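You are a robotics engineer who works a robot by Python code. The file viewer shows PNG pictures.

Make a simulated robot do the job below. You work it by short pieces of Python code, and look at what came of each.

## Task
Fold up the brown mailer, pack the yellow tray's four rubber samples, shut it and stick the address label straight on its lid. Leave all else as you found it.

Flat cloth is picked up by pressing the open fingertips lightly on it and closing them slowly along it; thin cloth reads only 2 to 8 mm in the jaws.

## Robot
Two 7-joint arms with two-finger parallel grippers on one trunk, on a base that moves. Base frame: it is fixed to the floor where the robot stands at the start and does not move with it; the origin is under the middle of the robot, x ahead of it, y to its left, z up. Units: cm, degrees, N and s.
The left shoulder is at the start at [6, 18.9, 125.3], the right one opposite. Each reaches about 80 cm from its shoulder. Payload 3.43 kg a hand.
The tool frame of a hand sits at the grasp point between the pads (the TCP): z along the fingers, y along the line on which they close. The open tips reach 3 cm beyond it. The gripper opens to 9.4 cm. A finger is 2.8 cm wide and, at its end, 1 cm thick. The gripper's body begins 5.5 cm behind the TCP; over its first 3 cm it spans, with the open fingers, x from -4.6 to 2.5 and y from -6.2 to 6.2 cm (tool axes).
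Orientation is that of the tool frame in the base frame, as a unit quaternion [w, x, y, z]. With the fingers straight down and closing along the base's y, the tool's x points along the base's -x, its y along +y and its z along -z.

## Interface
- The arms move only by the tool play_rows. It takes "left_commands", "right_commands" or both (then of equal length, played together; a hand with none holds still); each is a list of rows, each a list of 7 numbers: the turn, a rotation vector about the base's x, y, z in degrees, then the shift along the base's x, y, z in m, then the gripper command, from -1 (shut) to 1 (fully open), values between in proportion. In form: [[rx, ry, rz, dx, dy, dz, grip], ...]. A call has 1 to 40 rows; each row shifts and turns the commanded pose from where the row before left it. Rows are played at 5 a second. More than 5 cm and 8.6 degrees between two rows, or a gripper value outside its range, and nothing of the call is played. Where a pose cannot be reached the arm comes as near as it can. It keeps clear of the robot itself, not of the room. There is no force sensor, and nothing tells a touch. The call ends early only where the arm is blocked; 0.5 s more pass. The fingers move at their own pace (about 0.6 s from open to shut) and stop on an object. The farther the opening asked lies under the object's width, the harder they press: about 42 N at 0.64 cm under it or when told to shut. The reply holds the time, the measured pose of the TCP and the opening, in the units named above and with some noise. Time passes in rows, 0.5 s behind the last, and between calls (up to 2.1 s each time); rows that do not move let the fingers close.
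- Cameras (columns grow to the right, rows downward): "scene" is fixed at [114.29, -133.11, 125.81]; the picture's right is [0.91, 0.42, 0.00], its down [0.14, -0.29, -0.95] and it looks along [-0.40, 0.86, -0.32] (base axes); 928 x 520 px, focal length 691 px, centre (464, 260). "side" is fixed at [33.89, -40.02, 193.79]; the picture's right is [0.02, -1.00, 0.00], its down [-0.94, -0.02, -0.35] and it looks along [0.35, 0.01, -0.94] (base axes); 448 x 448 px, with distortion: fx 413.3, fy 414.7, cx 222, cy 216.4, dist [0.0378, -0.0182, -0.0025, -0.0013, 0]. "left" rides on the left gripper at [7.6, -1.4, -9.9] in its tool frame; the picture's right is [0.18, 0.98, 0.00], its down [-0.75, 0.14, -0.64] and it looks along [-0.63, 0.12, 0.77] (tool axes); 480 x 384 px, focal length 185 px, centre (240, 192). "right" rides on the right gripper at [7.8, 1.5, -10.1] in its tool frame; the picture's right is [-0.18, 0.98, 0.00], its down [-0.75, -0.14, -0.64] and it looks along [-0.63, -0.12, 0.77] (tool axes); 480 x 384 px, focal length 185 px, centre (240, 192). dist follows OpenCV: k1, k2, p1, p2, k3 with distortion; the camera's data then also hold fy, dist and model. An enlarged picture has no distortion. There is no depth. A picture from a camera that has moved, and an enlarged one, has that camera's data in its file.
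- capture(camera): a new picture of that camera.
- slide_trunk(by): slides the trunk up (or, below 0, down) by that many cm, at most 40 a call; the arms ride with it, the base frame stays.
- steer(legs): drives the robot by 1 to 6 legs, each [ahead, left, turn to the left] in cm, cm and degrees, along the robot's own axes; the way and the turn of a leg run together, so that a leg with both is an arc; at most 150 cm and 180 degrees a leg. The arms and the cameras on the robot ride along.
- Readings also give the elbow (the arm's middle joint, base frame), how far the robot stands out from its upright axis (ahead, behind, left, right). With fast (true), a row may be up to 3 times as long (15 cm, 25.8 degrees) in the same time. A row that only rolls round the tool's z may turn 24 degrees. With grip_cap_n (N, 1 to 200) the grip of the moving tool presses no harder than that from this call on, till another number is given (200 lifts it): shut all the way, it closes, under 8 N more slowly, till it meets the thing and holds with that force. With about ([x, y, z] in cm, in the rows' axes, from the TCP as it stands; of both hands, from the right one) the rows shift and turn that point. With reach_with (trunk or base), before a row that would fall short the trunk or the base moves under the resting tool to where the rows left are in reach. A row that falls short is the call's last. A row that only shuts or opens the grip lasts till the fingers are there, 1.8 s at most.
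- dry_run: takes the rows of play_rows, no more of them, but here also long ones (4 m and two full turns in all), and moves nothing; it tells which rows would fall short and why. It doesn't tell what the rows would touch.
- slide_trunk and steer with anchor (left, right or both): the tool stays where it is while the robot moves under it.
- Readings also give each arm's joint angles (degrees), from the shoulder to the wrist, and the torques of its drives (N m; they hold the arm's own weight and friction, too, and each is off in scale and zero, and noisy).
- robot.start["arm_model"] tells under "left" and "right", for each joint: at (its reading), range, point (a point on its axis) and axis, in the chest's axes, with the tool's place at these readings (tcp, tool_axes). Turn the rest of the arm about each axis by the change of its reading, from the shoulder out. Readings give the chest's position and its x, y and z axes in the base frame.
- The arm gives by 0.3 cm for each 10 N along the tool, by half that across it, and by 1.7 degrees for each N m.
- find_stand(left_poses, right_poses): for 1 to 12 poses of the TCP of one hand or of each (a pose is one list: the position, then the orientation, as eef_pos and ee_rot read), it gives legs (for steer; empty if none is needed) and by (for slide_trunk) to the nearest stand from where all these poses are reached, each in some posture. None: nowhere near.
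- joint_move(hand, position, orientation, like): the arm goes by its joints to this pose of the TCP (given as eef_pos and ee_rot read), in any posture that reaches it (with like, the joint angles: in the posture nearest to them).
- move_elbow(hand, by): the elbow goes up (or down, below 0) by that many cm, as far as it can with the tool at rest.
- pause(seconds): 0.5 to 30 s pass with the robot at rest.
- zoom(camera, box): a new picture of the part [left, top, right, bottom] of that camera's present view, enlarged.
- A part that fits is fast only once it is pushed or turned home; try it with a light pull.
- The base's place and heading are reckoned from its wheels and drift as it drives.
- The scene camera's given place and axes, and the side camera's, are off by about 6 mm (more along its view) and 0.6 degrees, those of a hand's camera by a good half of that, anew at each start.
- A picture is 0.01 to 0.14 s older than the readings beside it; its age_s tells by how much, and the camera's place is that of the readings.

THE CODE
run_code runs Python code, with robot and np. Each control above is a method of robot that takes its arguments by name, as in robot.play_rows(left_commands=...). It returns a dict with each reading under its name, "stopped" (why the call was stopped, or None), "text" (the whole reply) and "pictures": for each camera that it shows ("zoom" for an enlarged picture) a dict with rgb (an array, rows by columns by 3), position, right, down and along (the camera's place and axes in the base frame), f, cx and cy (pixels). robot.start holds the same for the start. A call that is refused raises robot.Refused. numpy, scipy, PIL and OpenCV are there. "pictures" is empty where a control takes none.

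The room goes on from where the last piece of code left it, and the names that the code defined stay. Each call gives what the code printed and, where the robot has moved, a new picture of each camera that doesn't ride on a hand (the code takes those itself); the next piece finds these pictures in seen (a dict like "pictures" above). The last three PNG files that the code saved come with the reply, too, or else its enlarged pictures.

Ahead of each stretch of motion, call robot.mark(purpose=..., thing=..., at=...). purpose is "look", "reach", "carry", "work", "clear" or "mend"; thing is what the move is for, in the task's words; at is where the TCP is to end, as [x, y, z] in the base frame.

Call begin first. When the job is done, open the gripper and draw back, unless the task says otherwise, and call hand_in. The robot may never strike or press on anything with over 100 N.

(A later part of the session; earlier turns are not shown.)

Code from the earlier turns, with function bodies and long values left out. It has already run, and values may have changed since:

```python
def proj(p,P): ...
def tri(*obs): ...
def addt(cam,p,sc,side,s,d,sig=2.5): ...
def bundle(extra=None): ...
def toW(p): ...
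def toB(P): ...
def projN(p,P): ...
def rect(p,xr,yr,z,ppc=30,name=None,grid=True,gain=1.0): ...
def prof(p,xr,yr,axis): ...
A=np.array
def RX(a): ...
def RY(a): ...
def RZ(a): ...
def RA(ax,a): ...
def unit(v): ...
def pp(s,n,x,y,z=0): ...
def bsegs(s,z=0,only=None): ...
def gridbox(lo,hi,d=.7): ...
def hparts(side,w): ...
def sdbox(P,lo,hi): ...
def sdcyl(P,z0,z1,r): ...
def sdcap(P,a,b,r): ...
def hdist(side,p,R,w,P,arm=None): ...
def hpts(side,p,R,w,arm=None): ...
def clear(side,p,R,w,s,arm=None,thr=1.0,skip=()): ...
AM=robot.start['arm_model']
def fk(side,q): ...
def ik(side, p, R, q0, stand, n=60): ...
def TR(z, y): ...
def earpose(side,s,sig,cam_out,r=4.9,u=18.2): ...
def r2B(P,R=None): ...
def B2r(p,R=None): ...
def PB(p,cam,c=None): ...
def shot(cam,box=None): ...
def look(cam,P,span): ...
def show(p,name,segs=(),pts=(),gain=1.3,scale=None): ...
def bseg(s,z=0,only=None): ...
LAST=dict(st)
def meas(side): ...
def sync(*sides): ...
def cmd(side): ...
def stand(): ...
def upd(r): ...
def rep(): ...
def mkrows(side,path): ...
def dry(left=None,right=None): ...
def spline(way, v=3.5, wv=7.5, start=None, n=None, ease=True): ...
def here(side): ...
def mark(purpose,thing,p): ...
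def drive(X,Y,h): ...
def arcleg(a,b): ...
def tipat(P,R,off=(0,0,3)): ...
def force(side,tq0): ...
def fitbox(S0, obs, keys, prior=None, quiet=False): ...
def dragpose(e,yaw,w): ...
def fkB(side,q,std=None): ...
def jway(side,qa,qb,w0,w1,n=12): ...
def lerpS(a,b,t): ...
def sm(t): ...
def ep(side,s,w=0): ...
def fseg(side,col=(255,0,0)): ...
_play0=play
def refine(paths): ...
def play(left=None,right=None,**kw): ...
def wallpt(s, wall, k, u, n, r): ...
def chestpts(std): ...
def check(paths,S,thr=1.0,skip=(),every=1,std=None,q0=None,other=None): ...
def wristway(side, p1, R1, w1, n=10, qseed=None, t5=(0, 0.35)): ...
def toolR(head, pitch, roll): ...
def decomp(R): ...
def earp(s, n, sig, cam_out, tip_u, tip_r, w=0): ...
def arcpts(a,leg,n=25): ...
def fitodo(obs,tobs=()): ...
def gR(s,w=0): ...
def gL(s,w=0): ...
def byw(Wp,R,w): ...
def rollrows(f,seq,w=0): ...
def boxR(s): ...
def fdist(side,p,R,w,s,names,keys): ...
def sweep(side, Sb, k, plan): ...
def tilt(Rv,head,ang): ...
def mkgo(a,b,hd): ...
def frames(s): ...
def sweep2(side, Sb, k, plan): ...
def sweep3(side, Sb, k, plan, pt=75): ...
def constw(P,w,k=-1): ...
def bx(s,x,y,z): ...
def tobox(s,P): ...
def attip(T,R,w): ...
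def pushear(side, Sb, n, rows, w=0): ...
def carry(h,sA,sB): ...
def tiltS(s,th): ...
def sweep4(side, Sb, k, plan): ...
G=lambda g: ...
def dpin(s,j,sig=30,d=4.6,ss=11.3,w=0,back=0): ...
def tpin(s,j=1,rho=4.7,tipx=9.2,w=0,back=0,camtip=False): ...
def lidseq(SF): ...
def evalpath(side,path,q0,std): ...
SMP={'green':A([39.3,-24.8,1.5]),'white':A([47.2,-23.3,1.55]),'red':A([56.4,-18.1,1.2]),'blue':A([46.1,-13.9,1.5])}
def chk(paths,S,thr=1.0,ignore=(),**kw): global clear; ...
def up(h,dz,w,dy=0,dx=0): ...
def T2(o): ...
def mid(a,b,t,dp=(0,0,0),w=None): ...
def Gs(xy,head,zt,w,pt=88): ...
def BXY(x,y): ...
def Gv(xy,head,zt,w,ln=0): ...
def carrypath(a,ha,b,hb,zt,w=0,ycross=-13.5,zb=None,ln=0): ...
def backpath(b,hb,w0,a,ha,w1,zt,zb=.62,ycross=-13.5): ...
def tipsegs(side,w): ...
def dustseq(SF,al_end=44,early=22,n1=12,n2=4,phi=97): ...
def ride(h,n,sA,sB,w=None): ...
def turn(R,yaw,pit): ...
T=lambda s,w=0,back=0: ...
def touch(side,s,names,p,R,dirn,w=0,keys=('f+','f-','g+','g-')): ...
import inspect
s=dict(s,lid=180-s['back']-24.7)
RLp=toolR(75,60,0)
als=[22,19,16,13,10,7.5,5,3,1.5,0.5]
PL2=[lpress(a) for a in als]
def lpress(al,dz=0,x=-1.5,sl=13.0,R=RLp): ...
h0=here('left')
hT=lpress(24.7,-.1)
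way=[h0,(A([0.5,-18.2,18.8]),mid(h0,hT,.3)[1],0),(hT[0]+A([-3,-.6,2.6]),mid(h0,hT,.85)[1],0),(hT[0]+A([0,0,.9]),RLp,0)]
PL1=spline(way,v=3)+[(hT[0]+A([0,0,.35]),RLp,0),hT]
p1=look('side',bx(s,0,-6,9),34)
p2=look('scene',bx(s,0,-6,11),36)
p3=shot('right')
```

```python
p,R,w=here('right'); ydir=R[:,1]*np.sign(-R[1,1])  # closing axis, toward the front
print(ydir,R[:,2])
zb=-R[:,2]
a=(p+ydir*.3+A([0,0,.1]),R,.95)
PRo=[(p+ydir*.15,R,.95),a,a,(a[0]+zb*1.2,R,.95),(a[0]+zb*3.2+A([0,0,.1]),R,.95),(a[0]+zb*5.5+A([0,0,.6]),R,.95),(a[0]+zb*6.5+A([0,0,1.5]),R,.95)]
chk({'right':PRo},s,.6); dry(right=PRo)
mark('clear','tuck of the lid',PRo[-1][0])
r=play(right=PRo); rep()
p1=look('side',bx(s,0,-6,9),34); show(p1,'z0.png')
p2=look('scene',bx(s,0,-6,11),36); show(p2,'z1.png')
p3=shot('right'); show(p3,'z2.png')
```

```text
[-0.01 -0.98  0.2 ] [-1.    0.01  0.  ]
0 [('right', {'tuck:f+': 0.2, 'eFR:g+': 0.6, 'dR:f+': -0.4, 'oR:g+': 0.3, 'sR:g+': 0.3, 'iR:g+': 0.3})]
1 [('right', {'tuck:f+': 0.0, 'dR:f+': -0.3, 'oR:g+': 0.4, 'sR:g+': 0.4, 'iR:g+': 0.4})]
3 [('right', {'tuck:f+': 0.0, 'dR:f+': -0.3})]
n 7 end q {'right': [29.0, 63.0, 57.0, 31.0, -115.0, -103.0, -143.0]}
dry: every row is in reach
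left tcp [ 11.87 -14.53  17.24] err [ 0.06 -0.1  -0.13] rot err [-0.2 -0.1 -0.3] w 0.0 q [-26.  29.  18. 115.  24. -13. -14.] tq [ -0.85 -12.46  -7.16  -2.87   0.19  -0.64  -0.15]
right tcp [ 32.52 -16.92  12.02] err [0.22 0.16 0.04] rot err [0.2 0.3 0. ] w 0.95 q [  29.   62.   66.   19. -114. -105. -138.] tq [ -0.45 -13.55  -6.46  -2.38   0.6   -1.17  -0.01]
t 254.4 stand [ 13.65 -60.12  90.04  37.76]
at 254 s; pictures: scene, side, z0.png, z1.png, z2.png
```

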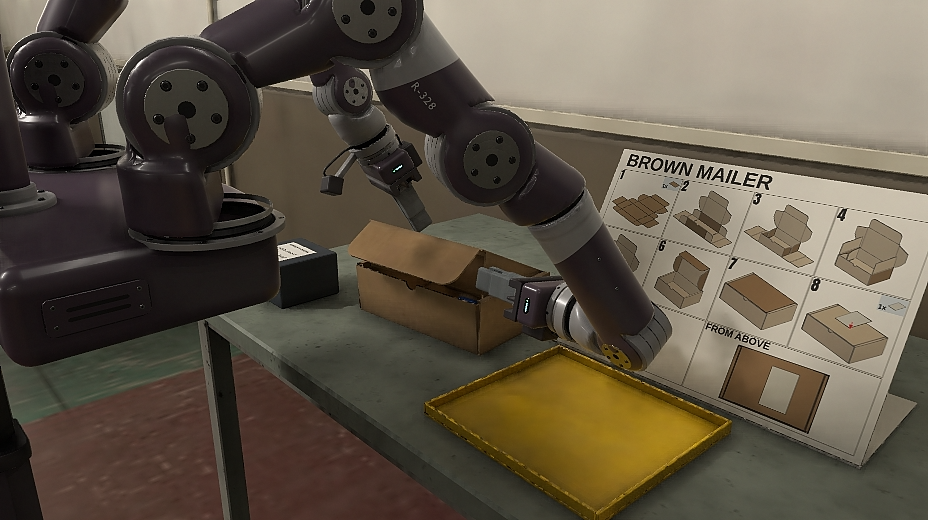

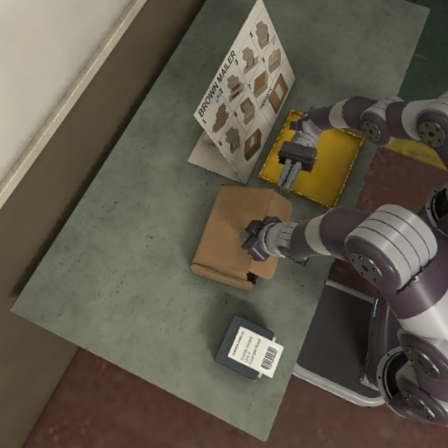

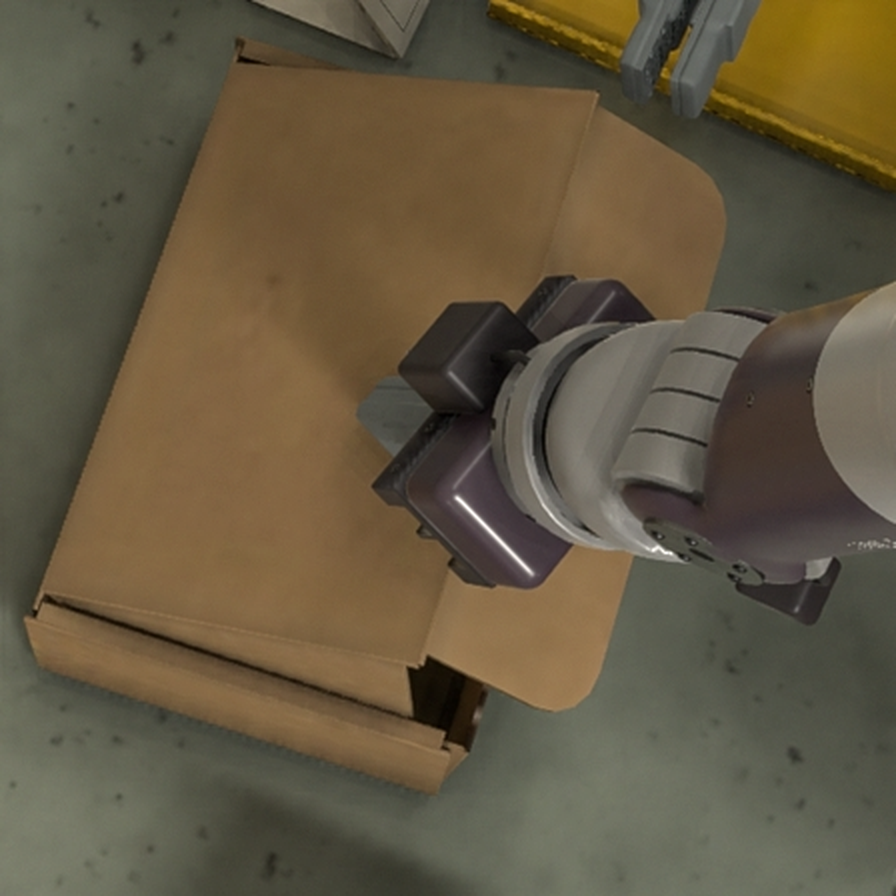

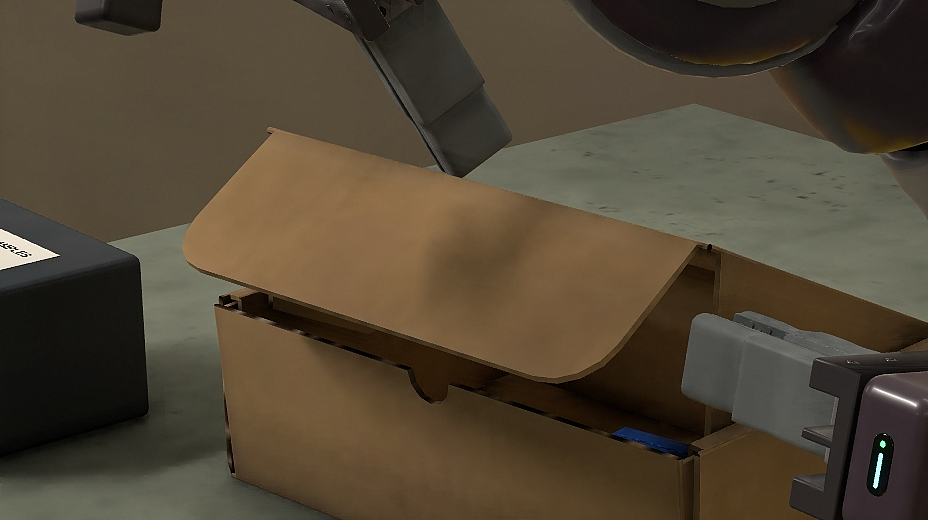

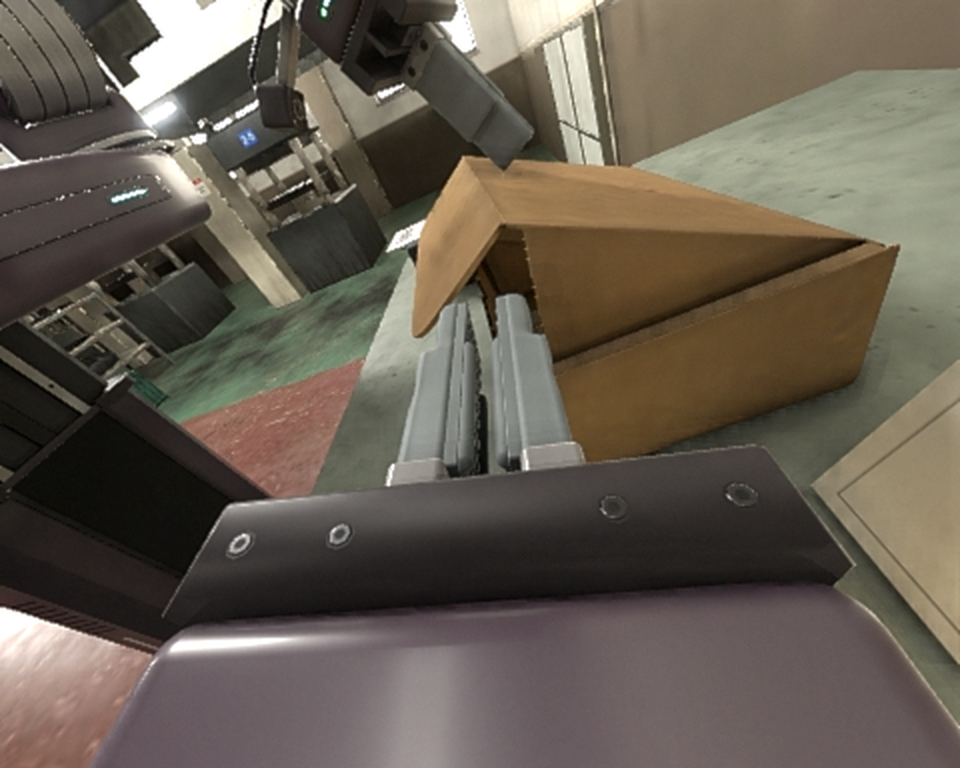

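```python
print(SMP)
obs=[(p1,2,{('lid',11.42,31.79,-.15):(598,91),('lid',-11.42,31.79,-.15):(421,667),('lid',-11.42,15.95,-.15):(46,597),('oL',-20.37,8.25,-.15):(25,615),('oL',-12.53,-8.25,-.15):(436,793),('oL',-12.53,8.25,-.15):(42,668)}),
     (p2,1,{('lid',-11.42,31.79,-.15):(268,129),('lid',11.42,31.79,-.15):(710,246),('front',-12.22,-15.85,-.15):(215,306),('front',12.22,-15.85,-.15):(681,458),('front',-12.22,-8.13,-.15):(233,474),('tuck',-8.9,39.1,-.15):(192,264),('tuck',8.9,39.1,-.15):(535,375)})]
SK=fitbox(dict(s,tuck=60,yaw=6),obs,['x','y','yaw','lid','tuck','front'])
print(SK)
sg=bseg(SK,z=-.15,only=['lid','tuck','front','oL','oR'])
show(p1,'z0.png',sg); show(p2,'z1.png',sg+tipsegs('left',0)); show(p3,'z2.png',sg)
```

```text
{'green': array([ 39.3, -24.8,   1.5]), 'white': array([ 47.2 , -23.3 ,   1.55]), 'red': array([ 56.4, -18.1,   1.2]), 'blue': array([ 46.1, -13.9,   1.5])}
{'x': 15.09, 'y': -9.87, 'yaw': 5.89, 'lid': 62.33, 'tuck': 55.47, 'front': 85.14} res [-0.05 -0.01  0.08 -0.17 -0.03 -0.24  0.    0.17  0.04  0.08 -0.11  0.04  0.01 -0.03  0.02 -0.08  0.02 -0.01 -0.02  0.01  0.15  0.14 -0.1   0.1  -0.11  0.01]
{'front': 85.13718457507109, 'back': 92.3037878753277, 'eFL': 90, 'eBL': 90, 'eFR': 90, 'eBR': 90, 'oL': 90, 'sL': 90, 'iL': 90, 'oR': 90, 'sR': 90, 'iR': 90, 'z': 0, 'x': 15.085241552159472, 'y': -9.86600841233022, 'yaw': 5.890013574027167, 'lid': 62.33091163813155, 'dL': 88.5, 'dR': 88.5, 'tuck': 55.46731761778845}
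at 254 s; pictures: z0.png, z1.png, z2.png
```

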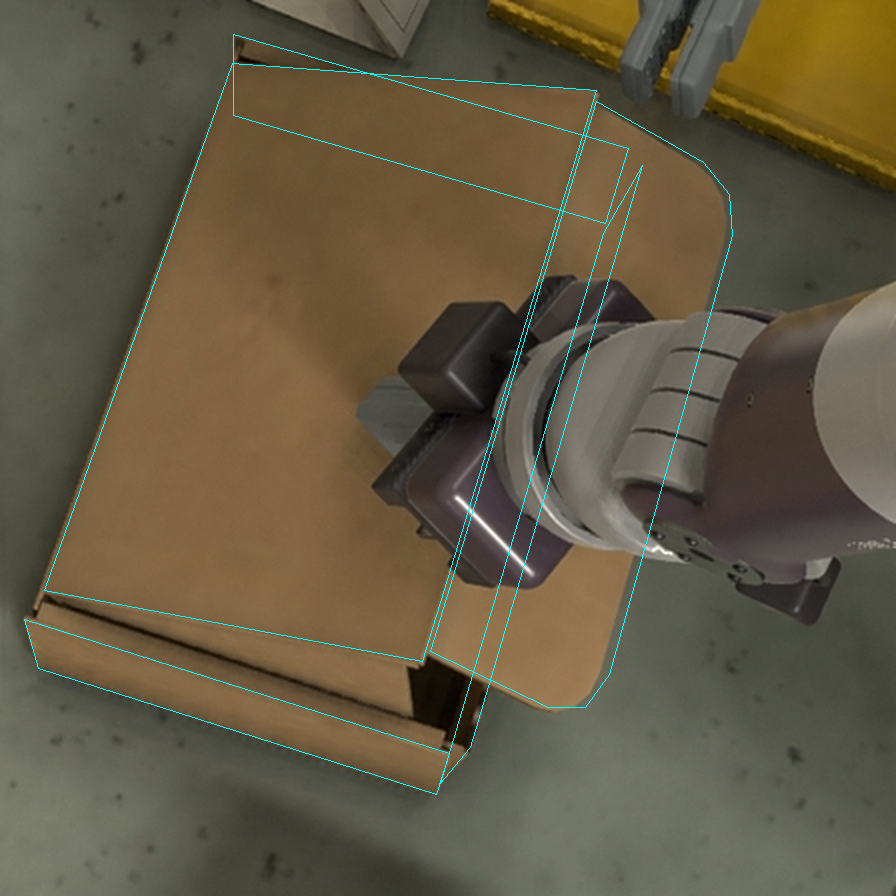

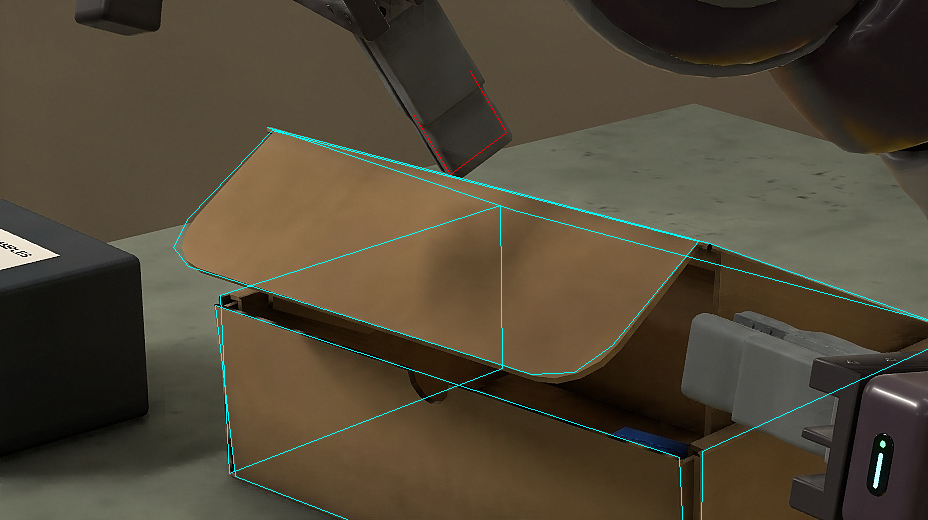

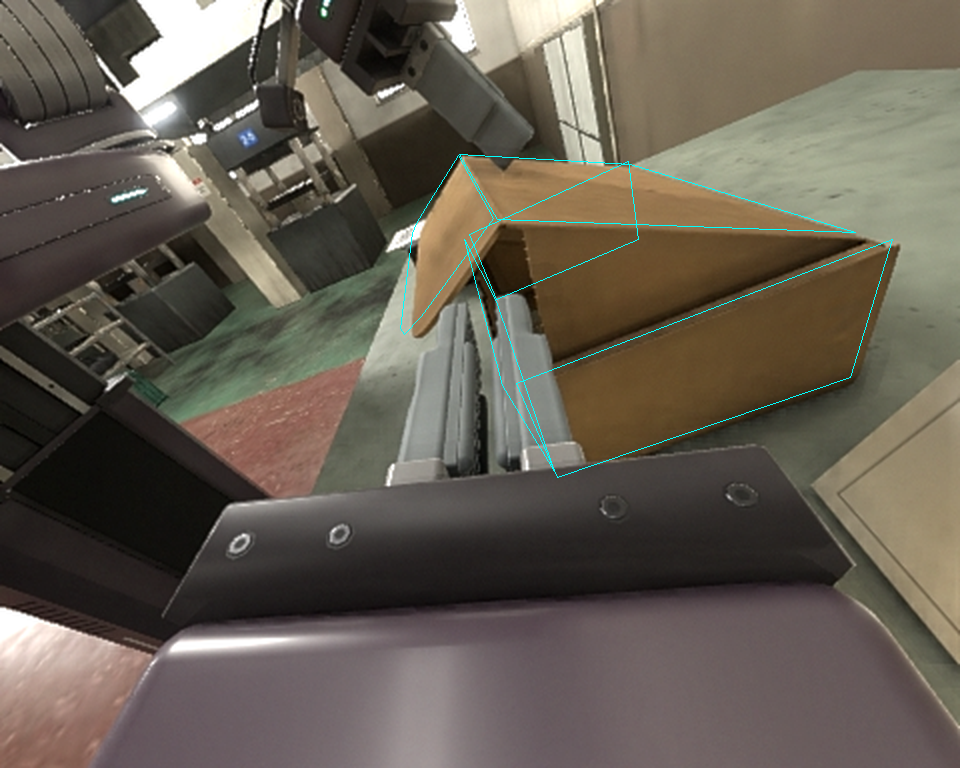

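```python
def st(al,th,S=None): S=S or SK; return dict(S,lid=180-S['back']-al,tuck=th)
def strad(s,xc=2.5,a=3.5,rho=4.2,pit=42,dw=0,lift=0):
    PA_=pp(s,'lid',xc,31.79-a,-.15); PB_=pp(s,'tuck',xc,31.79+rho,-.15); e=PA_-PB_; w=np.linalg.norm(e); e/=w
    ex=boxR(s)[:,0] if False else frames(s)['base'][0][:,0]; n=np.cross(ex,e); c,sn=np.cos(np.radians(pit)),np.sin(np.radians(pit))
    z=-c*ex-sn*n; x=c*n-sn*ex; R=np.c_[x,np.cross(z,x),z]
    return ((PA_+PB_)/2-3*z+1.4*x+lift*n,R,w+dw)
for al,th in ((25,56),(27,70),(29,88),(29.5,100),(29.5,107),(24,106),(19,104),(17.5,103)):
    s2=st(al,th); h=strad(s2)
    print(al,th,h[0].round(2),round(h[2],2),A(decomp(h[1])).round(1),'tip',tobox(s2,pp(s2,'tuck',0,39.1,-.15)).round(2),clear('right',*h,s2,thr=.8))
print('wall top inner',tobox(SK,pp(SK,'front',0,-15.85,.15)))
std=stand()
for hd,pt in ((45,55),(55,55),(60,60),(70,60),(50,50),(35,50),(40,60)):
    R=toolR(hd,pt,0); s2=st(29.5,107)
    c=bx(SK,2,9.5,7.0); p=c-R@A([1.4,0,3]); h=touch('left',s2,['back','lid'],p+A([0,1,0]),R,RZ(SK['yaw'])@A([0,-1.,0]))
    e=evalpath('left',[mid(here('left'),h,t) for t in np.linspace(0,1,8)],LAST['left_joint angles'],std)
    print(hd,pt,h[0].round(2),e[:2],e[2][-1].round(),clear('left',*h,s2,thr=2))
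```

```text
25 56 [ 19.58 -16.5   16.  ] 6.95 [-179.2   41.7  172.3] tip [ -0.   -12.88  11.02] {'lid:f+': 0.1, 'tuck:f-': 0.1}
27 70 [ 19.57 -16.34  16.04] 6.49 [175.7  41.  164.6] tip [ -0.   -11.75  10.28] {'lid:f+': 0.1, 'tuck:f-': 0.1}
29 88 [ 19.54 -16.09  15.97] 5.77 [168.9  39.  154.1] tip [-0.   -9.93  9.45] {'lid:f+': 0.1, 'tuck:f-': 0.1}
29.5 100 [ 19.53 -15.98  15.74] 5.21 [164.1  36.8 146.2] tip [-0.   -8.55  8.92] {'lid:f+': 0.1, 'tuck:f-': 0.1}
29.5 107 [ 19.52 -15.94  15.56] 4.85 [161.2  35.1 141.4] tip [-0.   -7.7   8.66] {'lid:f+': 0.1, 'tuck:f-': 0.1}
24 106 [ 19.59 -16.6   14.17] 4.91 [158.3  33.  136.1] tip [-0.   -7.82  7.19] {'lid:f+': 0.1, 'tuck:f-': 0.1}
19 104 [ 19.65 -17.11  12.89] 5.01 [156.2  31.2 132.2] tip [-0.   -7.95  5.85] {'front:f-': 0.4, 'lid:f+': 0.1, 'tuck:f-': 0.1}
17.5 103 [ 19.66 -17.24  12.51] 5.06 [155.7  30.7 131.3] tip [-0.   -8.01  5.45] {'front:f-': 0.1, 'lid:f+': 0.1, 'tuck:f-': 0.1}
wall top inner [ 0.   -8.63  7.85]
45 55 [15.83 -0.93 10.26] (0.0, 13.9) [-16.  64.   0.  85. -87. -16.  63.] {'back:f-': 0.0, 'lid:cam': -1.2, 'dL:cam': 1.2}
55 55 [15.91 -1.02 10.26] (0.0, 13.9) [-19.  62.   2.  87. -63. -10.  49.] {'back:f-': 0.0, 'lid:cam': -1.5, 'tuck:cam': 0.5}
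60 60 [16.11 -0.93 10.3 ] (0.0, 13.9) [ -20.   67.   -7.   88. -118.   -5.  110.] {'back:f-': 0.1, 'lid:cam': -1.0, 'tuck:cam': 0.3}
70 60 [16.16 -1.05 10.3 ] (0.1, 13.9) [ -23.   69.  -12.   92.  126.   -2. -123.] {'back:f-': 0.0, 'lid:cam': -1.4, 'tuck:cam': -0.4}
50 50 [15.68 -1.09 10.2 ] (0.0, 13.9) [-16.  59.  10.  85. -55. -18.  35.] {'back:f-': 0.0, 'lid:cam': -1.9, 'tuck:cam': 1.2, 'dL:cam': 0.5}
35 50 [15.53 -0.94 10.2 ] (0.0, 13.9) [-13.  64.   3.  82. -87. -26.  51.] {'back:f-': 0.0, 'lid:cam': -1.3, 'dL:cam': -0.1}
40 60 [16.02 -0.77 10.3 ] (0.0, 13.9) [ -16.   67.   -4.   81. -121.  -19.   92.] {'back:f-': 0.0, 'lid:cam': -0.2}
at 254 s; pictures: none, as the robot has not moved
```

```python
s2=st(30,107); hs=strad(s2,xc=2.5); out=[]
qr=evalpath('right',[mid(here('right'),hs,t) for t in np.linspace(0,1,8)],LAST['right_joint angles'],std); print('right',qr[:2],qr[2][-1].round())
armR=ik('right',hs[0],hs[1],qr[2][-1],std)[2]; HR=hpts('right',*hs,armR)
def hook(hd,pt,ro,x=1.5,S=None):
    S=S or s2; R=toolR(hd,pt,ro)
    C=A([[a,b,3] for a in(-1.4,1.4) for b in(-1,1)])@R.T; c=C[np.argmin(C[:,2])]
    p=bx(S,x+1,11.5,6.9)-c
    return touch('left',S,['back','lid'],p,R,RZ(S['yaw'])@A([0,-1.,0]))
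for hd in (15,30,45,60):
  for pt in (45,55,65):
    for ro in (-120,-90,-60,-30,0,30):
        h=hook(hd,pt,ro); c=clear('left',*h,s2,thr=3,skip=('back','lid')); m=min(c.values()) if c else 3
        if m<1.2: continue
        e=evalpath('left',[mid(here('left'),h,t) for t in np.linspace(0,1,6)],LAST['left_joint angles'],std)
        arm=ik('left',h[0],h[1],e[2][-1],std)[2]; dd=min(hdist('left',h[0],h[1],.3,HR,arm).values())
        print(hd,pt,ro,'clr',m,'hands',round(dd,1),e[0],e[2][-1].round())
print(AM['left']['range'])
```

```text
right (1.1, 11.8) [   5.    2.   95.   48. -104.  -54. -172.]
15 55 -120 clr 2.1 hands 3.9 0.0 [-12.  74.  -4.  69.  55.  39.  13.]
15 55 -90 clr 1.8 hands 2.6 0.0 [ -11.   77.  -12.   74. -124.  -38.  161.]
15 55 30 clr 1.8 hands 5.5 0.0 [ -12.   72.   -3.   70. -124.  -38.   42.]
15 65 -120 clr 3 hands 4.2 0.0 [-15.  75.  -6.  64.  35.  40.  35.]
15 65 -90 clr 3 hands 2.3 0.0 [-14.  74.  -6.  65.  36.  39.   3.]
15 65 -60 clr 2.6 hands 2.6 0.0 [ -15.   77.  -11.   67. -145.  -40.  154.]
15 65 -30 clr 2.3 hands 5.5 0.0 [ -15.   76.   -9.   66. -145.  -40.  125.]
15 65 0 clr 2.9 hands 5.7 0.0 [ -15.   75.   -9.   68. -144.  -39.   93.]
15 65 30 clr 3 hands 5.3 0.0 [ -15.   76.   -9.   67. -145.  -39.   64.]
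30 55 -120 clr 1.3 hands 3.8 0.0 [-14.  51.  37.  49.  58.  29.  25.]
30 65 -120 clr 2.4 hands 4.3 0.0 [-17.  68.   0.  69.  36.  29.  47.]
30 65 -90 clr 2.2 hands 1.5 0.0 [-15.  63.  11.  63.  37.  30.  15.]
30 65 -60 clr 1.6 hands 0.5 0.0 [-16.  62.  13.  62.  36.  30. -13.]
30 65 -30 clr 1.2 hands 3.8 0.0 [ -17.   73.  -10.   74. -143.  -29.  136.]
30 65 0 clr 1.5 hands 5.0 0.0 [ -16.   72.   -9.   76. -142.  -28.  104.]
30 65 30 clr 2.1 hands 4.2 0.0 [ -17.   72.   -9.   77. -141.  -28.   74.]
45 65 -120 clr 1.9 hands 3.4 0.1 [-19.  65.   2.  74.  33.  19.  65.]
45 65 -90 clr 1.6 hands 1.3 0.0 [-19.  66.   2.  73.  32.  20.  36.]
45 65 30 clr 1.5 hands 3.9 0.0 [ -19.   70.  -11.   82. -144.  -18.   92.]
[[-129.0, 129.0], [-18.0, 155.0], [-26.0, 95.0], [2.0, 147.0], [-164.0, 164.0], [-115.0, 55.0], [-172.0, 172.0]]
at 254 s; pictures: none, as the robot has not moved
```

```python
print(A(decomp(here('right')[1])).round(1))
RRl=toolR(160,42,186)
def rlid(s,x=0.5,sl=6.0,R=None,dz=0):
    R=RRl if R is None else R; Rl=frames(s)['lid'][0]; n=-Rl[:,2]
    C=A([[a,b,3] for a in(-1.4,1.4) for b in(-1,1)])@R.T; c=C[np.argmin(C@n)]
    return (pp(s,'lid',x,15.95+sl,-.15)-c+A([0,0,dz]),R,0)
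RLt=toolR(92,50,0)
def ltuck(s,rho=4.2,x=0,R=None,off=0):
    R=RLt if R is None else R; n=-frames(s)['tuck'][0][:,2]
    p=pp(s,'tuck',x,31.79+rho,-.15)-R@A([-1.4,0,3]); C=A([[a,b,3] for a in(-1.4,1.4) for b in(-1,1)])@R.T+p
    d=((C-pp(s,'tuck',x,31.79,-.15))@n).min()
    return (p+n*(off-d),R,0)
sA=st(31,56); hr=rlid(sA); h0=here('right')
print(hr[0],clear('right',*hr,sA,thr=2))
wayR=[h0,(h0[0]+A([0,2.5,5.5]),mid(h0,hr,.35)[1],.5),(hr[0]+A([4.5,-1,4.2]),mid(h0,hr,.85)[1],0),(hr[0]+A([.3,0,1.0]),RRl,0),hr]
PR1=spline(wayR,v=3.2)
q=chk({'right':PR1},SK,1.5); dry(right=PR1)
l0=here('left'); lA=ltuck(sA,off=1.0)
wayL=[l0,(l0[0]+A([.3,-1.5,2.3]),mid(l0,lA,.2)[1],0),(A([14.5,-21.5,19.3]),mid(l0,lA,.75)[1],0),lA]
print(l0[0],lA[0]); PL1=spline(wayL,v=2.5)
chk({'left':PL1},sA,1.2,other=hr,q0=q); dry(left=PL1)
ths=[56,62,70,78,86,93,99,104,107]
PL2=[ltuck(st(31.5,t)) for t in ths]
for t,h in zip(ths,PL2): print(t,h[0].round(2))
chk({'left':PL2},[st(31.5,t) for t in ths],1.2,other=hr,q0=q)
```

```text
[ 179.2   -0.  -168.5]
[16.98 -6.48 14.15] {'lid:f-': 0.0, 'tuck:body': 1.5}
9 [('right', {'lid:f-': 0.6})]
n 10 end q {'right': [-1.0, 27.0, 71.0, 41.0, -108.0, -47.0, -118.0]}
dry: every row is in reach
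[ 11.81 -14.43  17.37] [ 16.25 -23.18  17.47]
0 [('left', {'lid:f-': -0.2, 'tuck:f-': 0.3})]
1 [('left', {'lid:f+': 0.1, 'tuck:f+': 0.1})]
2 [('left', {'tuck:f+': 1.0})]
5 [('left', {'tuck:f+': 1.0})]
n 6 end q {'left': [-51.0, 21.0, 33.0, 117.0, 64.0, -35.0, -14.0]}
dry: every row is in reach
56 [ 16.21 -22.71  16.74]
62 [ 16.18 -22.45  16.07]
70 [ 16.13 -21.96  15.23]
78 [ 16.09 -21.54  14.73]
86 [ 16.04 -21.12  14.34]
93 [ 16.   -20.7   14.05]
99 [ 15.96 -20.32  13.84]
104 [ 15.92 -19.99  13.7 ]
107 [ 15.9  -19.78  13.63]
0 [('left', {'tuck:f-': 0.1})]
1 [('left', {'tuck:f+': 0.0})]
4 [('left', {'tuck:f+': 0.1})]
n 9 end q {'left': [-46.0, 29.0, 34.0, 109.0, 56.0, -35.0, -10.0]}
at 254 s; pictures: scene, side
```

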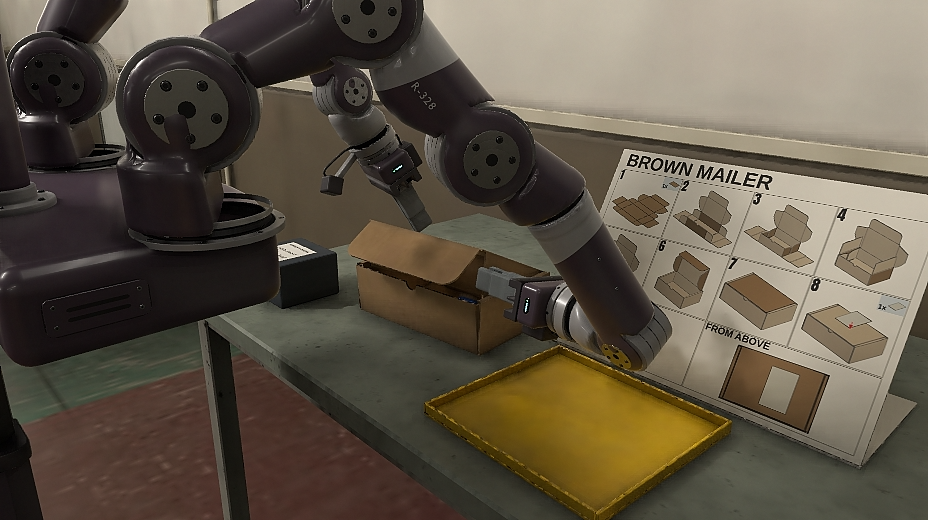

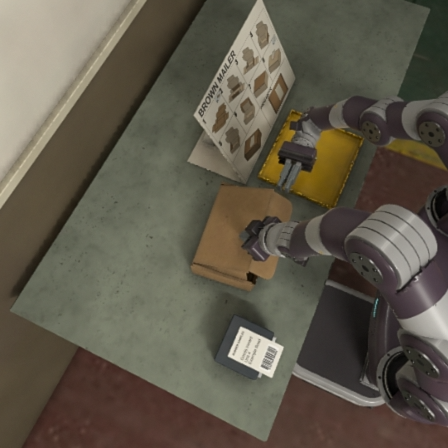

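```python
RRl=toolR(167,45,186); RLt=toolR(88,50,0)
hr=rlid(sA); h0=here('right')
print(hr[0],clear('right',*hr,sA,thr=3))
wayR=[h0,(h0[0]+A([0,2.0,5.5]),mid(h0,hr,.35)[1],.5),(hr[0]+A([4.5,-1,4.2]),mid(h0,hr,.85)[1],0),(hr[0]+A([.3,0,1.0]),RRl,0),hr]
PR1=spline(wayR,v=3.2)
l0=here('left'); lA=ltuck(sA,off=.8)
wayL=[l0,(l0[0]+A([.1,-.2,2.2]),mid(l0,lA,.1)[1],0),(l0[0]+A([1.2,-3.2,3.0]),mid(l0,lA,.4)[1],0),(A([14.8,-21.8,19.2]),mid(l0,lA,.85)[1],0),lA]
PL1=[l0]*(len(PR1)-2)+spline(wayL,v=2.4)
chk({'left':PL1,'right':PR1},lambda i: SK if i<len(PR1)-1 else sA,1.2); dry(left=PL1,right=PR1)
```

```text
[16.74 -6.24 14.21] {'lid:f-': 0.0, 'tuck:body': 2.3}
0 [('left', {'lid:f-': 0.2})]
9 [('left', {'lid:f-': 0.6, 'tuck:f-': 0.6}), ('right', {'lid:f-': 0.0})]
10 [('left', {'lid:f+': 1.2, 'tuck:f+': 1.1}), ('right', {'lid:f-': 0.0})]
11 [('right', {'lid:f-': 0.0})]
14 [('left', {'tuck:f+': 0.8}), ('right', {'lid:f-': 0.0})]
n 15 end q {'left': [-50.0, 19.0, 35.0, 117.0, 57.0, -35.0, -11.0], 'right': [-2.0, 34.0, 58.0, 48.0, -115.0, -49.0, -118.0]}
dry: every row is in reach
at 254 s; pictures: scene, side
```

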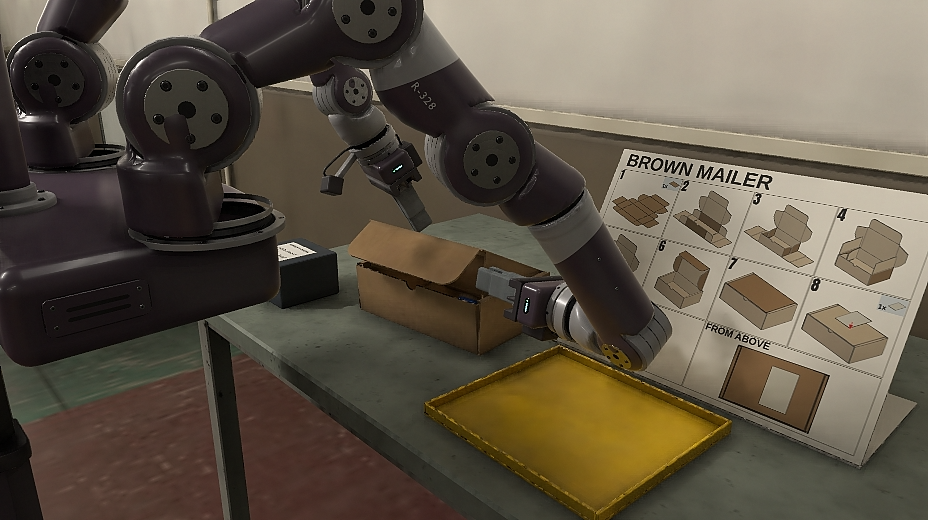

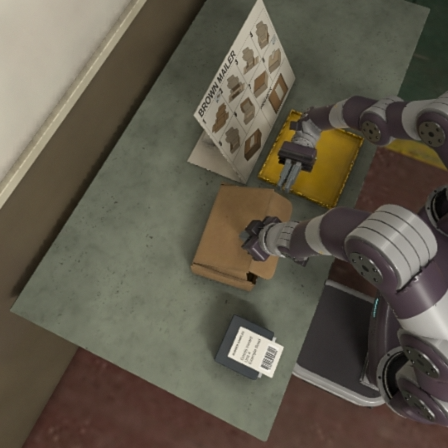

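```python
mark('mend','lid and tuck of the mailer',lA[0])
r=play(left=PL1,right=PR1); rep()
p1=look('side',bx(SK,0,-4,9),38); p2=look('scene',bx(SK,0,-6,11),38); p3=shot('left')
sg=bseg(sA,z=-.15,only=['lid','tuck','front','oL','oR'])
show(p1,'z0.png',sg); show(p2,'z1.png',sg+tipsegs('left',0)+tipsegs('right',0)); show(p3,'z2.png',sg)
```

```text
left tcp [ 16.04 -23.16  17.13] err [ 0.   -0.04 -0.19] rot err [-0.2 -0.1 -0.1] w 0.0 q [-49.  28.  22. 126.  52. -37.  -6.] tq [ -1.51 -11.3   -5.98  -2.26   0.23  -0.91  -0.12]
right tcp [16.94 -6.23 14.31] err [0.21 0.01 0.1 ] rot err [-0.1  0.3  0.4] w 0.01 q [  -2.   29.   74.   29. -120.  -53. -110.] tq [ -0.23 -13.59  -9.69  -4.36   0.66  -0.44   0.  ]
t 258.0 stand [ 13.59 -60.14  90.04  37.76]
at 258 s; pictures: scene, side, z0.png, z1.png, z2.png
```

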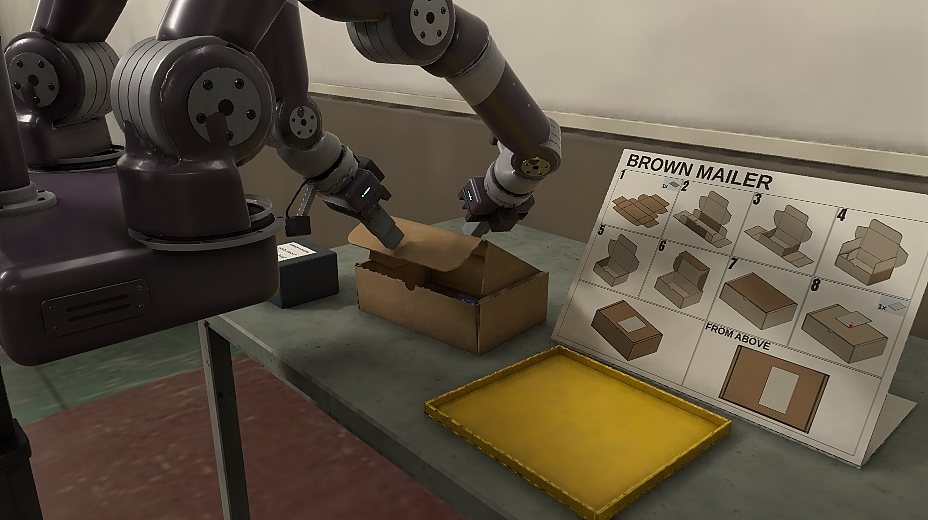

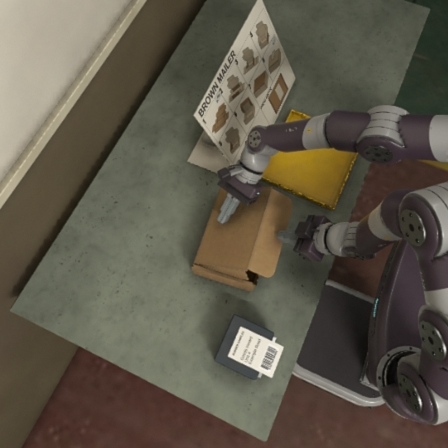

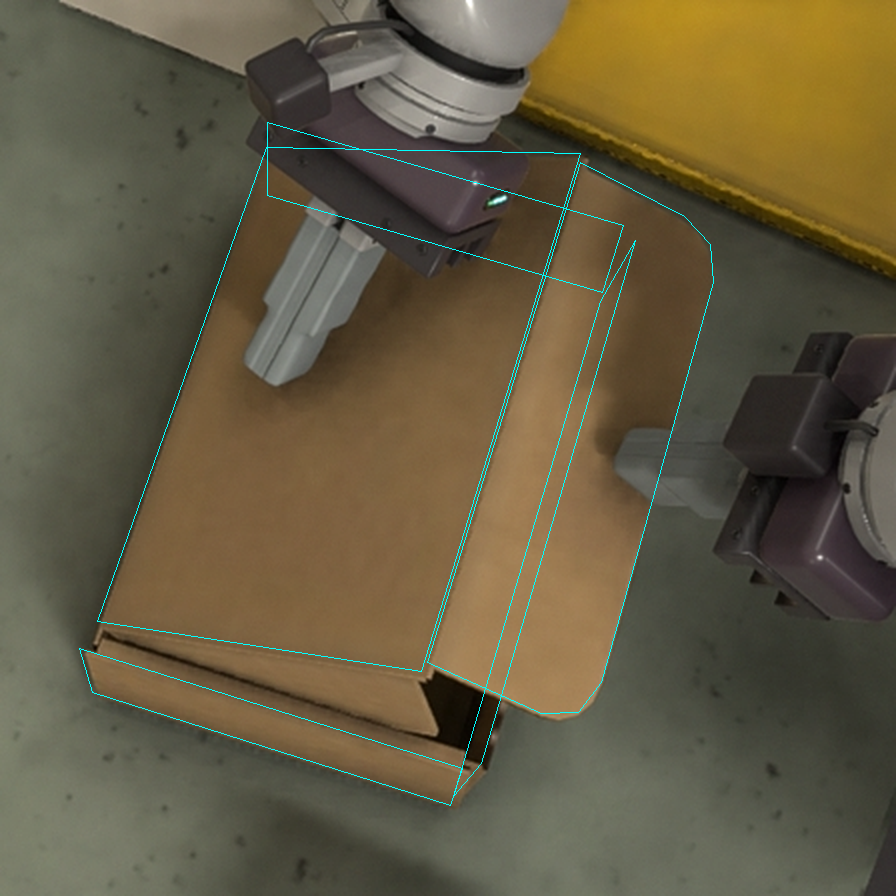

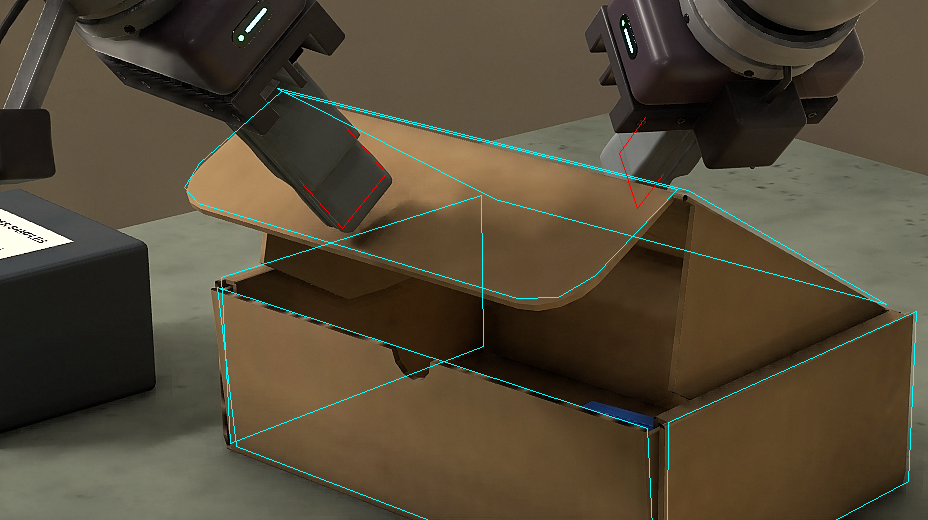

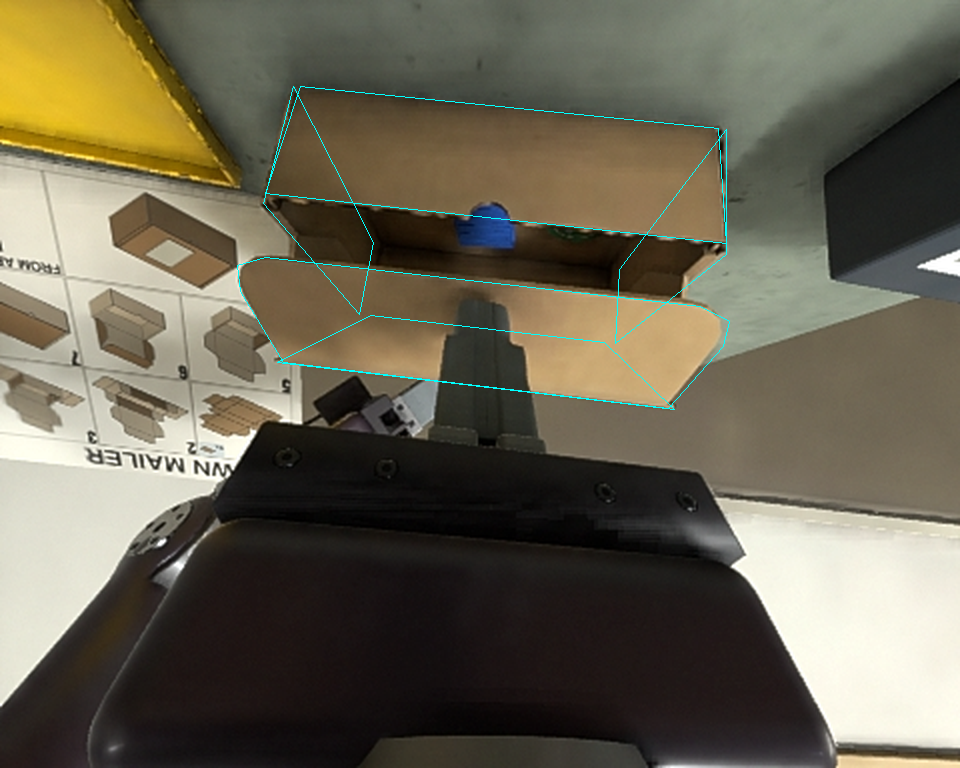

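```python
SK2=dict(SK,y=SK['y']-.15)
ths=[57,63,70,78,86,93,99,104,107]
PL2=[ltuck(st(31.3,t,SK2)) for t in ths]
mark('work','tuck of the lid',PL2[-1][0])
r=play(left=PL2); rep()
sB=st(31,107,SK2)
p1=look('side',bx(SK,0,-4,9),38); p2=look('scene',bx(SK,0,-6,11),38); p3=shot('left')
sg=bseg(sB,z=-.15,only=['lid','tuck','front','oL','oR'])
show(p1,'z0.png'); show(p2,'z1.png',sg+tipsegs('left',0)+tipsegs('right',0)); show(p3,'z2.png')
```

```text
left tcp [ 15.78 -19.98  13.43] err [ 0.07  0.03 -0.16] rot err [-0.4  0.1 -0.2] w 0.0 q [-44.  35.  24. 118.  45. -37.  -4.] tq [ -0.04 -12.27  -7.11  -3.62   0.11  -1.69  -0.13]
right tcp [16.99 -6.13 14.39] err [0.25 0.11 0.18] rot err [0.  0.4 0.2] w 0.01 q [  -2.   29.   74.   29. -120.  -53. -110.] tq [ -0.5  -12.21  -8.18  -2.94   0.19  -0.8    0.02]
t 260.0 stand [ 13.59 -60.17  90.04  37.76]
at 260 s; pictures: scene, side, z0.png, z1.png, z2.png
```

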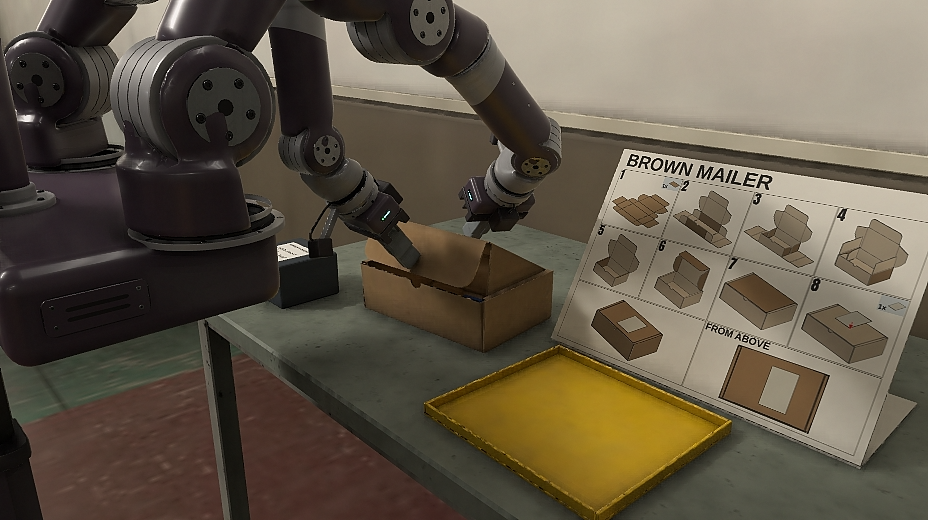

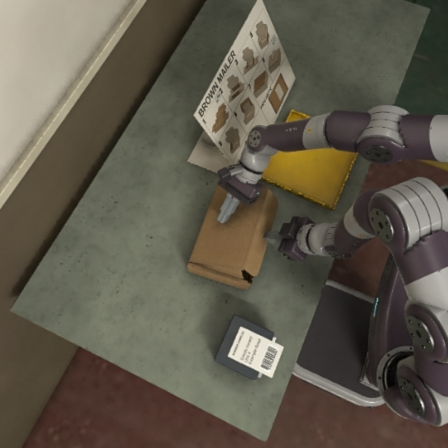

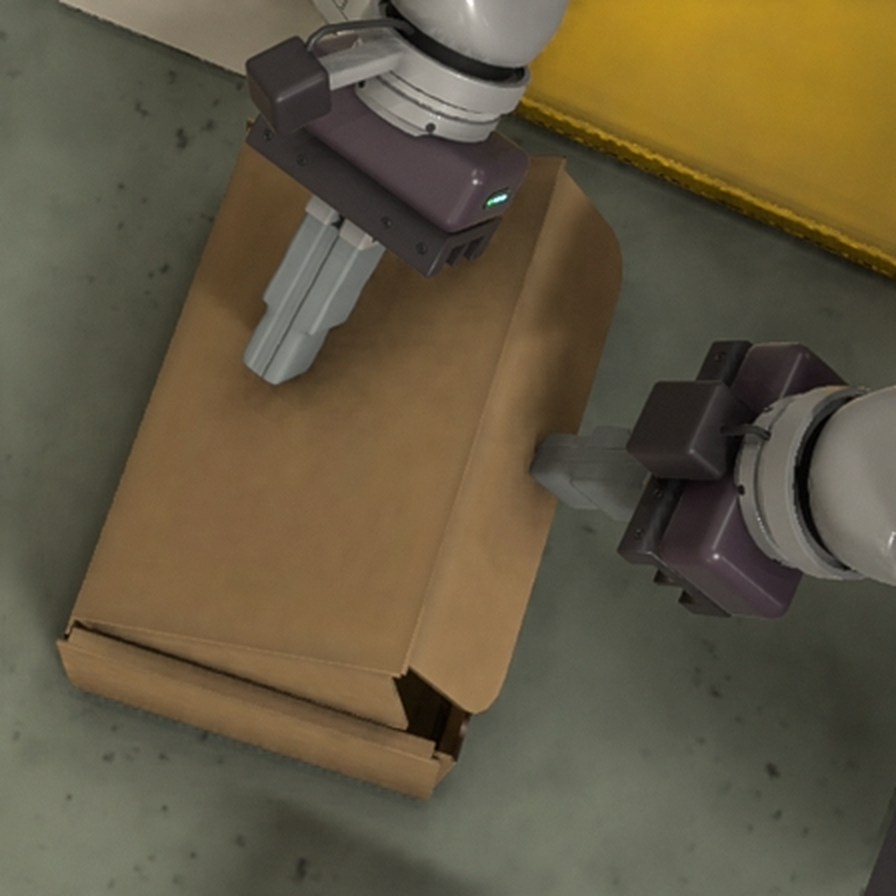

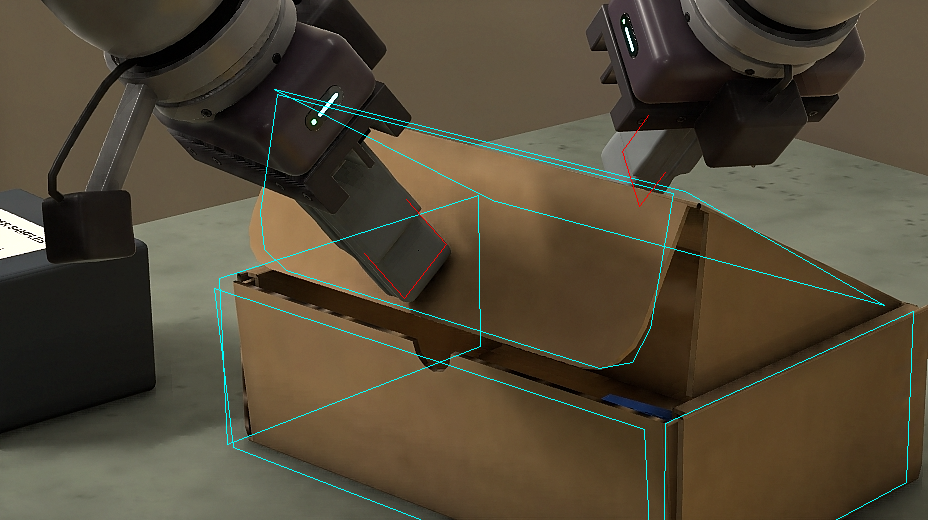

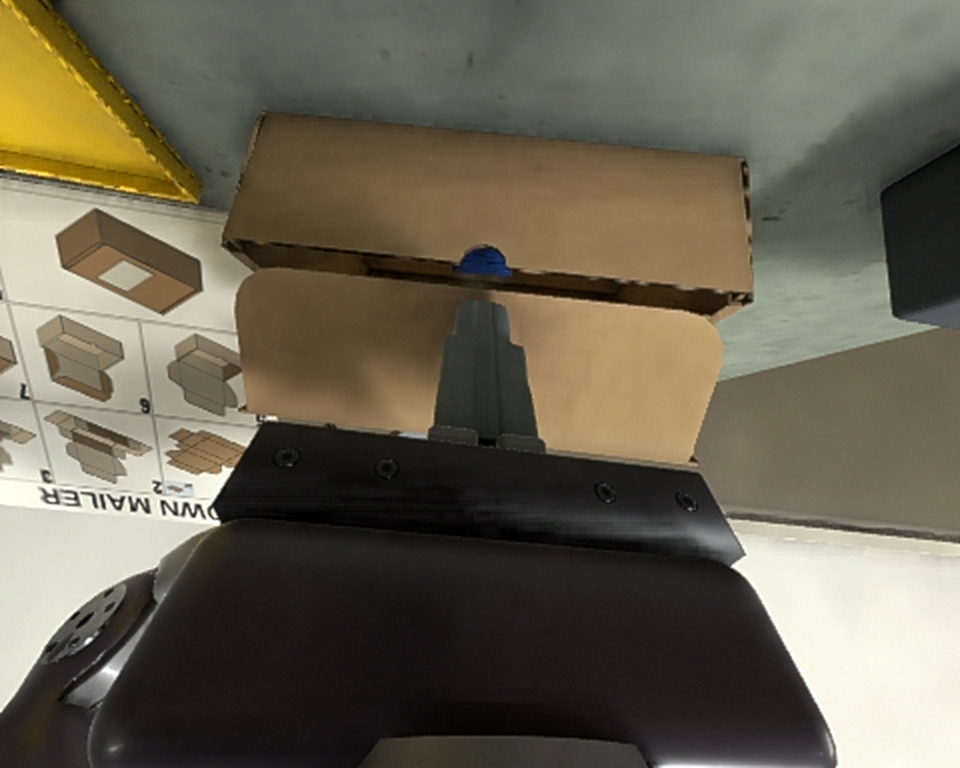

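```python
obs=[(p1,2,{('lid',11.42,31.79,-.15):(563,155),('lid',-11.42,31.79,-.15):(403,676),('lid',-11.42,15.95,-.15):(76,622),('oL',-20.37,8.25,-.15):(57,640),('oL',-12.53,-8.25,-.15):(429,798),('oL',-12.53,8.25,-.15):(72,686)}),
     (p2,1,{('lid',11.42,31.79,-.15):(700,204),('front',-12.22,-15.85,-.15):(233,282),('front',12.22,-15.85,-.15):(665,421),('front',-12.22,-8.13,-.15):(249,438),('tuck',-8.9,39.1,-.15):(268,272),('tuck',8.9,39.1,-.15):(590,367),('oR',20.37,8.25,-.15):(927,308)}),
     (p3,2,{('lid',-11.42,31.79,-.15):(699,464),('lid',11.42,31.79,-.15):(240,412),('tuck',-8.9,39.1,-.15):(678,308),('tuck',8.9,39.1,-.15):(278,267),('front',-12.22,-15.85,-.15):(752,301),('front',12.22,-15.85,-.15):(223,241)})]
SL=fitbox(dict(sB,tuck=90),obs,['x','y','yaw','lid','tuck','front'])
print('alpha',180-SL['back']-SL['lid'],'tip',tobox(SL,pp(SL,'tuck',0,39.1,-.15)))
for sd in('left','right'):
    p,R=meas(sd); print(sd,clear(sd,p,R,0.01,SL,thr=1.5))
    for c in ([-1.4,1,3],[-1.4,-1,3],[1.4,1,3],[1.4,-1,3]):
        P=p+R@A(c); F=frames(SL)['tuck' if sd=='left' else 'lid']; print(c,tobox(SL,P).round(2),((P-F[1])@F[0]).round(2))
sg=bseg(SL,z=-.15,only=['lid','tuck','front','oL','oR'])
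show(p1,'z0.png',sg); show(p2,'z1.png',sg); show(shot('right'),'z2.png',sg)
```

```text
{'x': 15.02, 'y': -8.87, 'yaw': 5.93, 'lid': 58.85, 'tuck': 90.31, 'front': 86.86} res [-0.   -0.06  0.03 -0.26 -0.   -0.31  0.03  0.03  0.    0.02  0.   -0.02  0.05 -0.14  0.29 -0.05  0.18 -0.06  0.24  0.11  0.2   0.   -0.12  0.16  0.16 -0.1
  0.25  0.29  0.02  0.09  0.85 -0.04  0.03 -0.27  0.33 -0.37  0.22 -0.21]
alpha 28.848167914854663 tip [ 0.   -9.68  9.26]
left {'tuck:f+': -0.1}
[-1.4, 1, 3] [-0.96 -8.03 12.01] [-0.96 35.89 -0.01]
[-1.4, -1, 3] [ 1.02 -8.31 12.01] [ 1.02 36.02 -0.26]
[1.4, 1, 3] [ -1.27 -10.16  10.23] [-1.27 38.48 -1.03]
[1.4, -1, 3] [  0.71 -10.44  10.23] [ 0.71 38.61 -1.28]
right {'lid:f-': 0.0}
[-1.4, 1, 3] [ 1.49  3.66 11.22] [ 1.49 21.16 -0.85]
[-1.4, -1, 3] [ 0.71  1.83 11.37] [ 0.71 22.84 -0.09]
[1.4, 1, 3] [-0.27  4.57 13.2 ] [-0.27 21.32 -3.02]
[1.4, -1, 3] [-1.05  2.73 13.35] [-1.05 23.   -2.27]
at 260 s; pictures: z0.png, z1.png, z2.png
```

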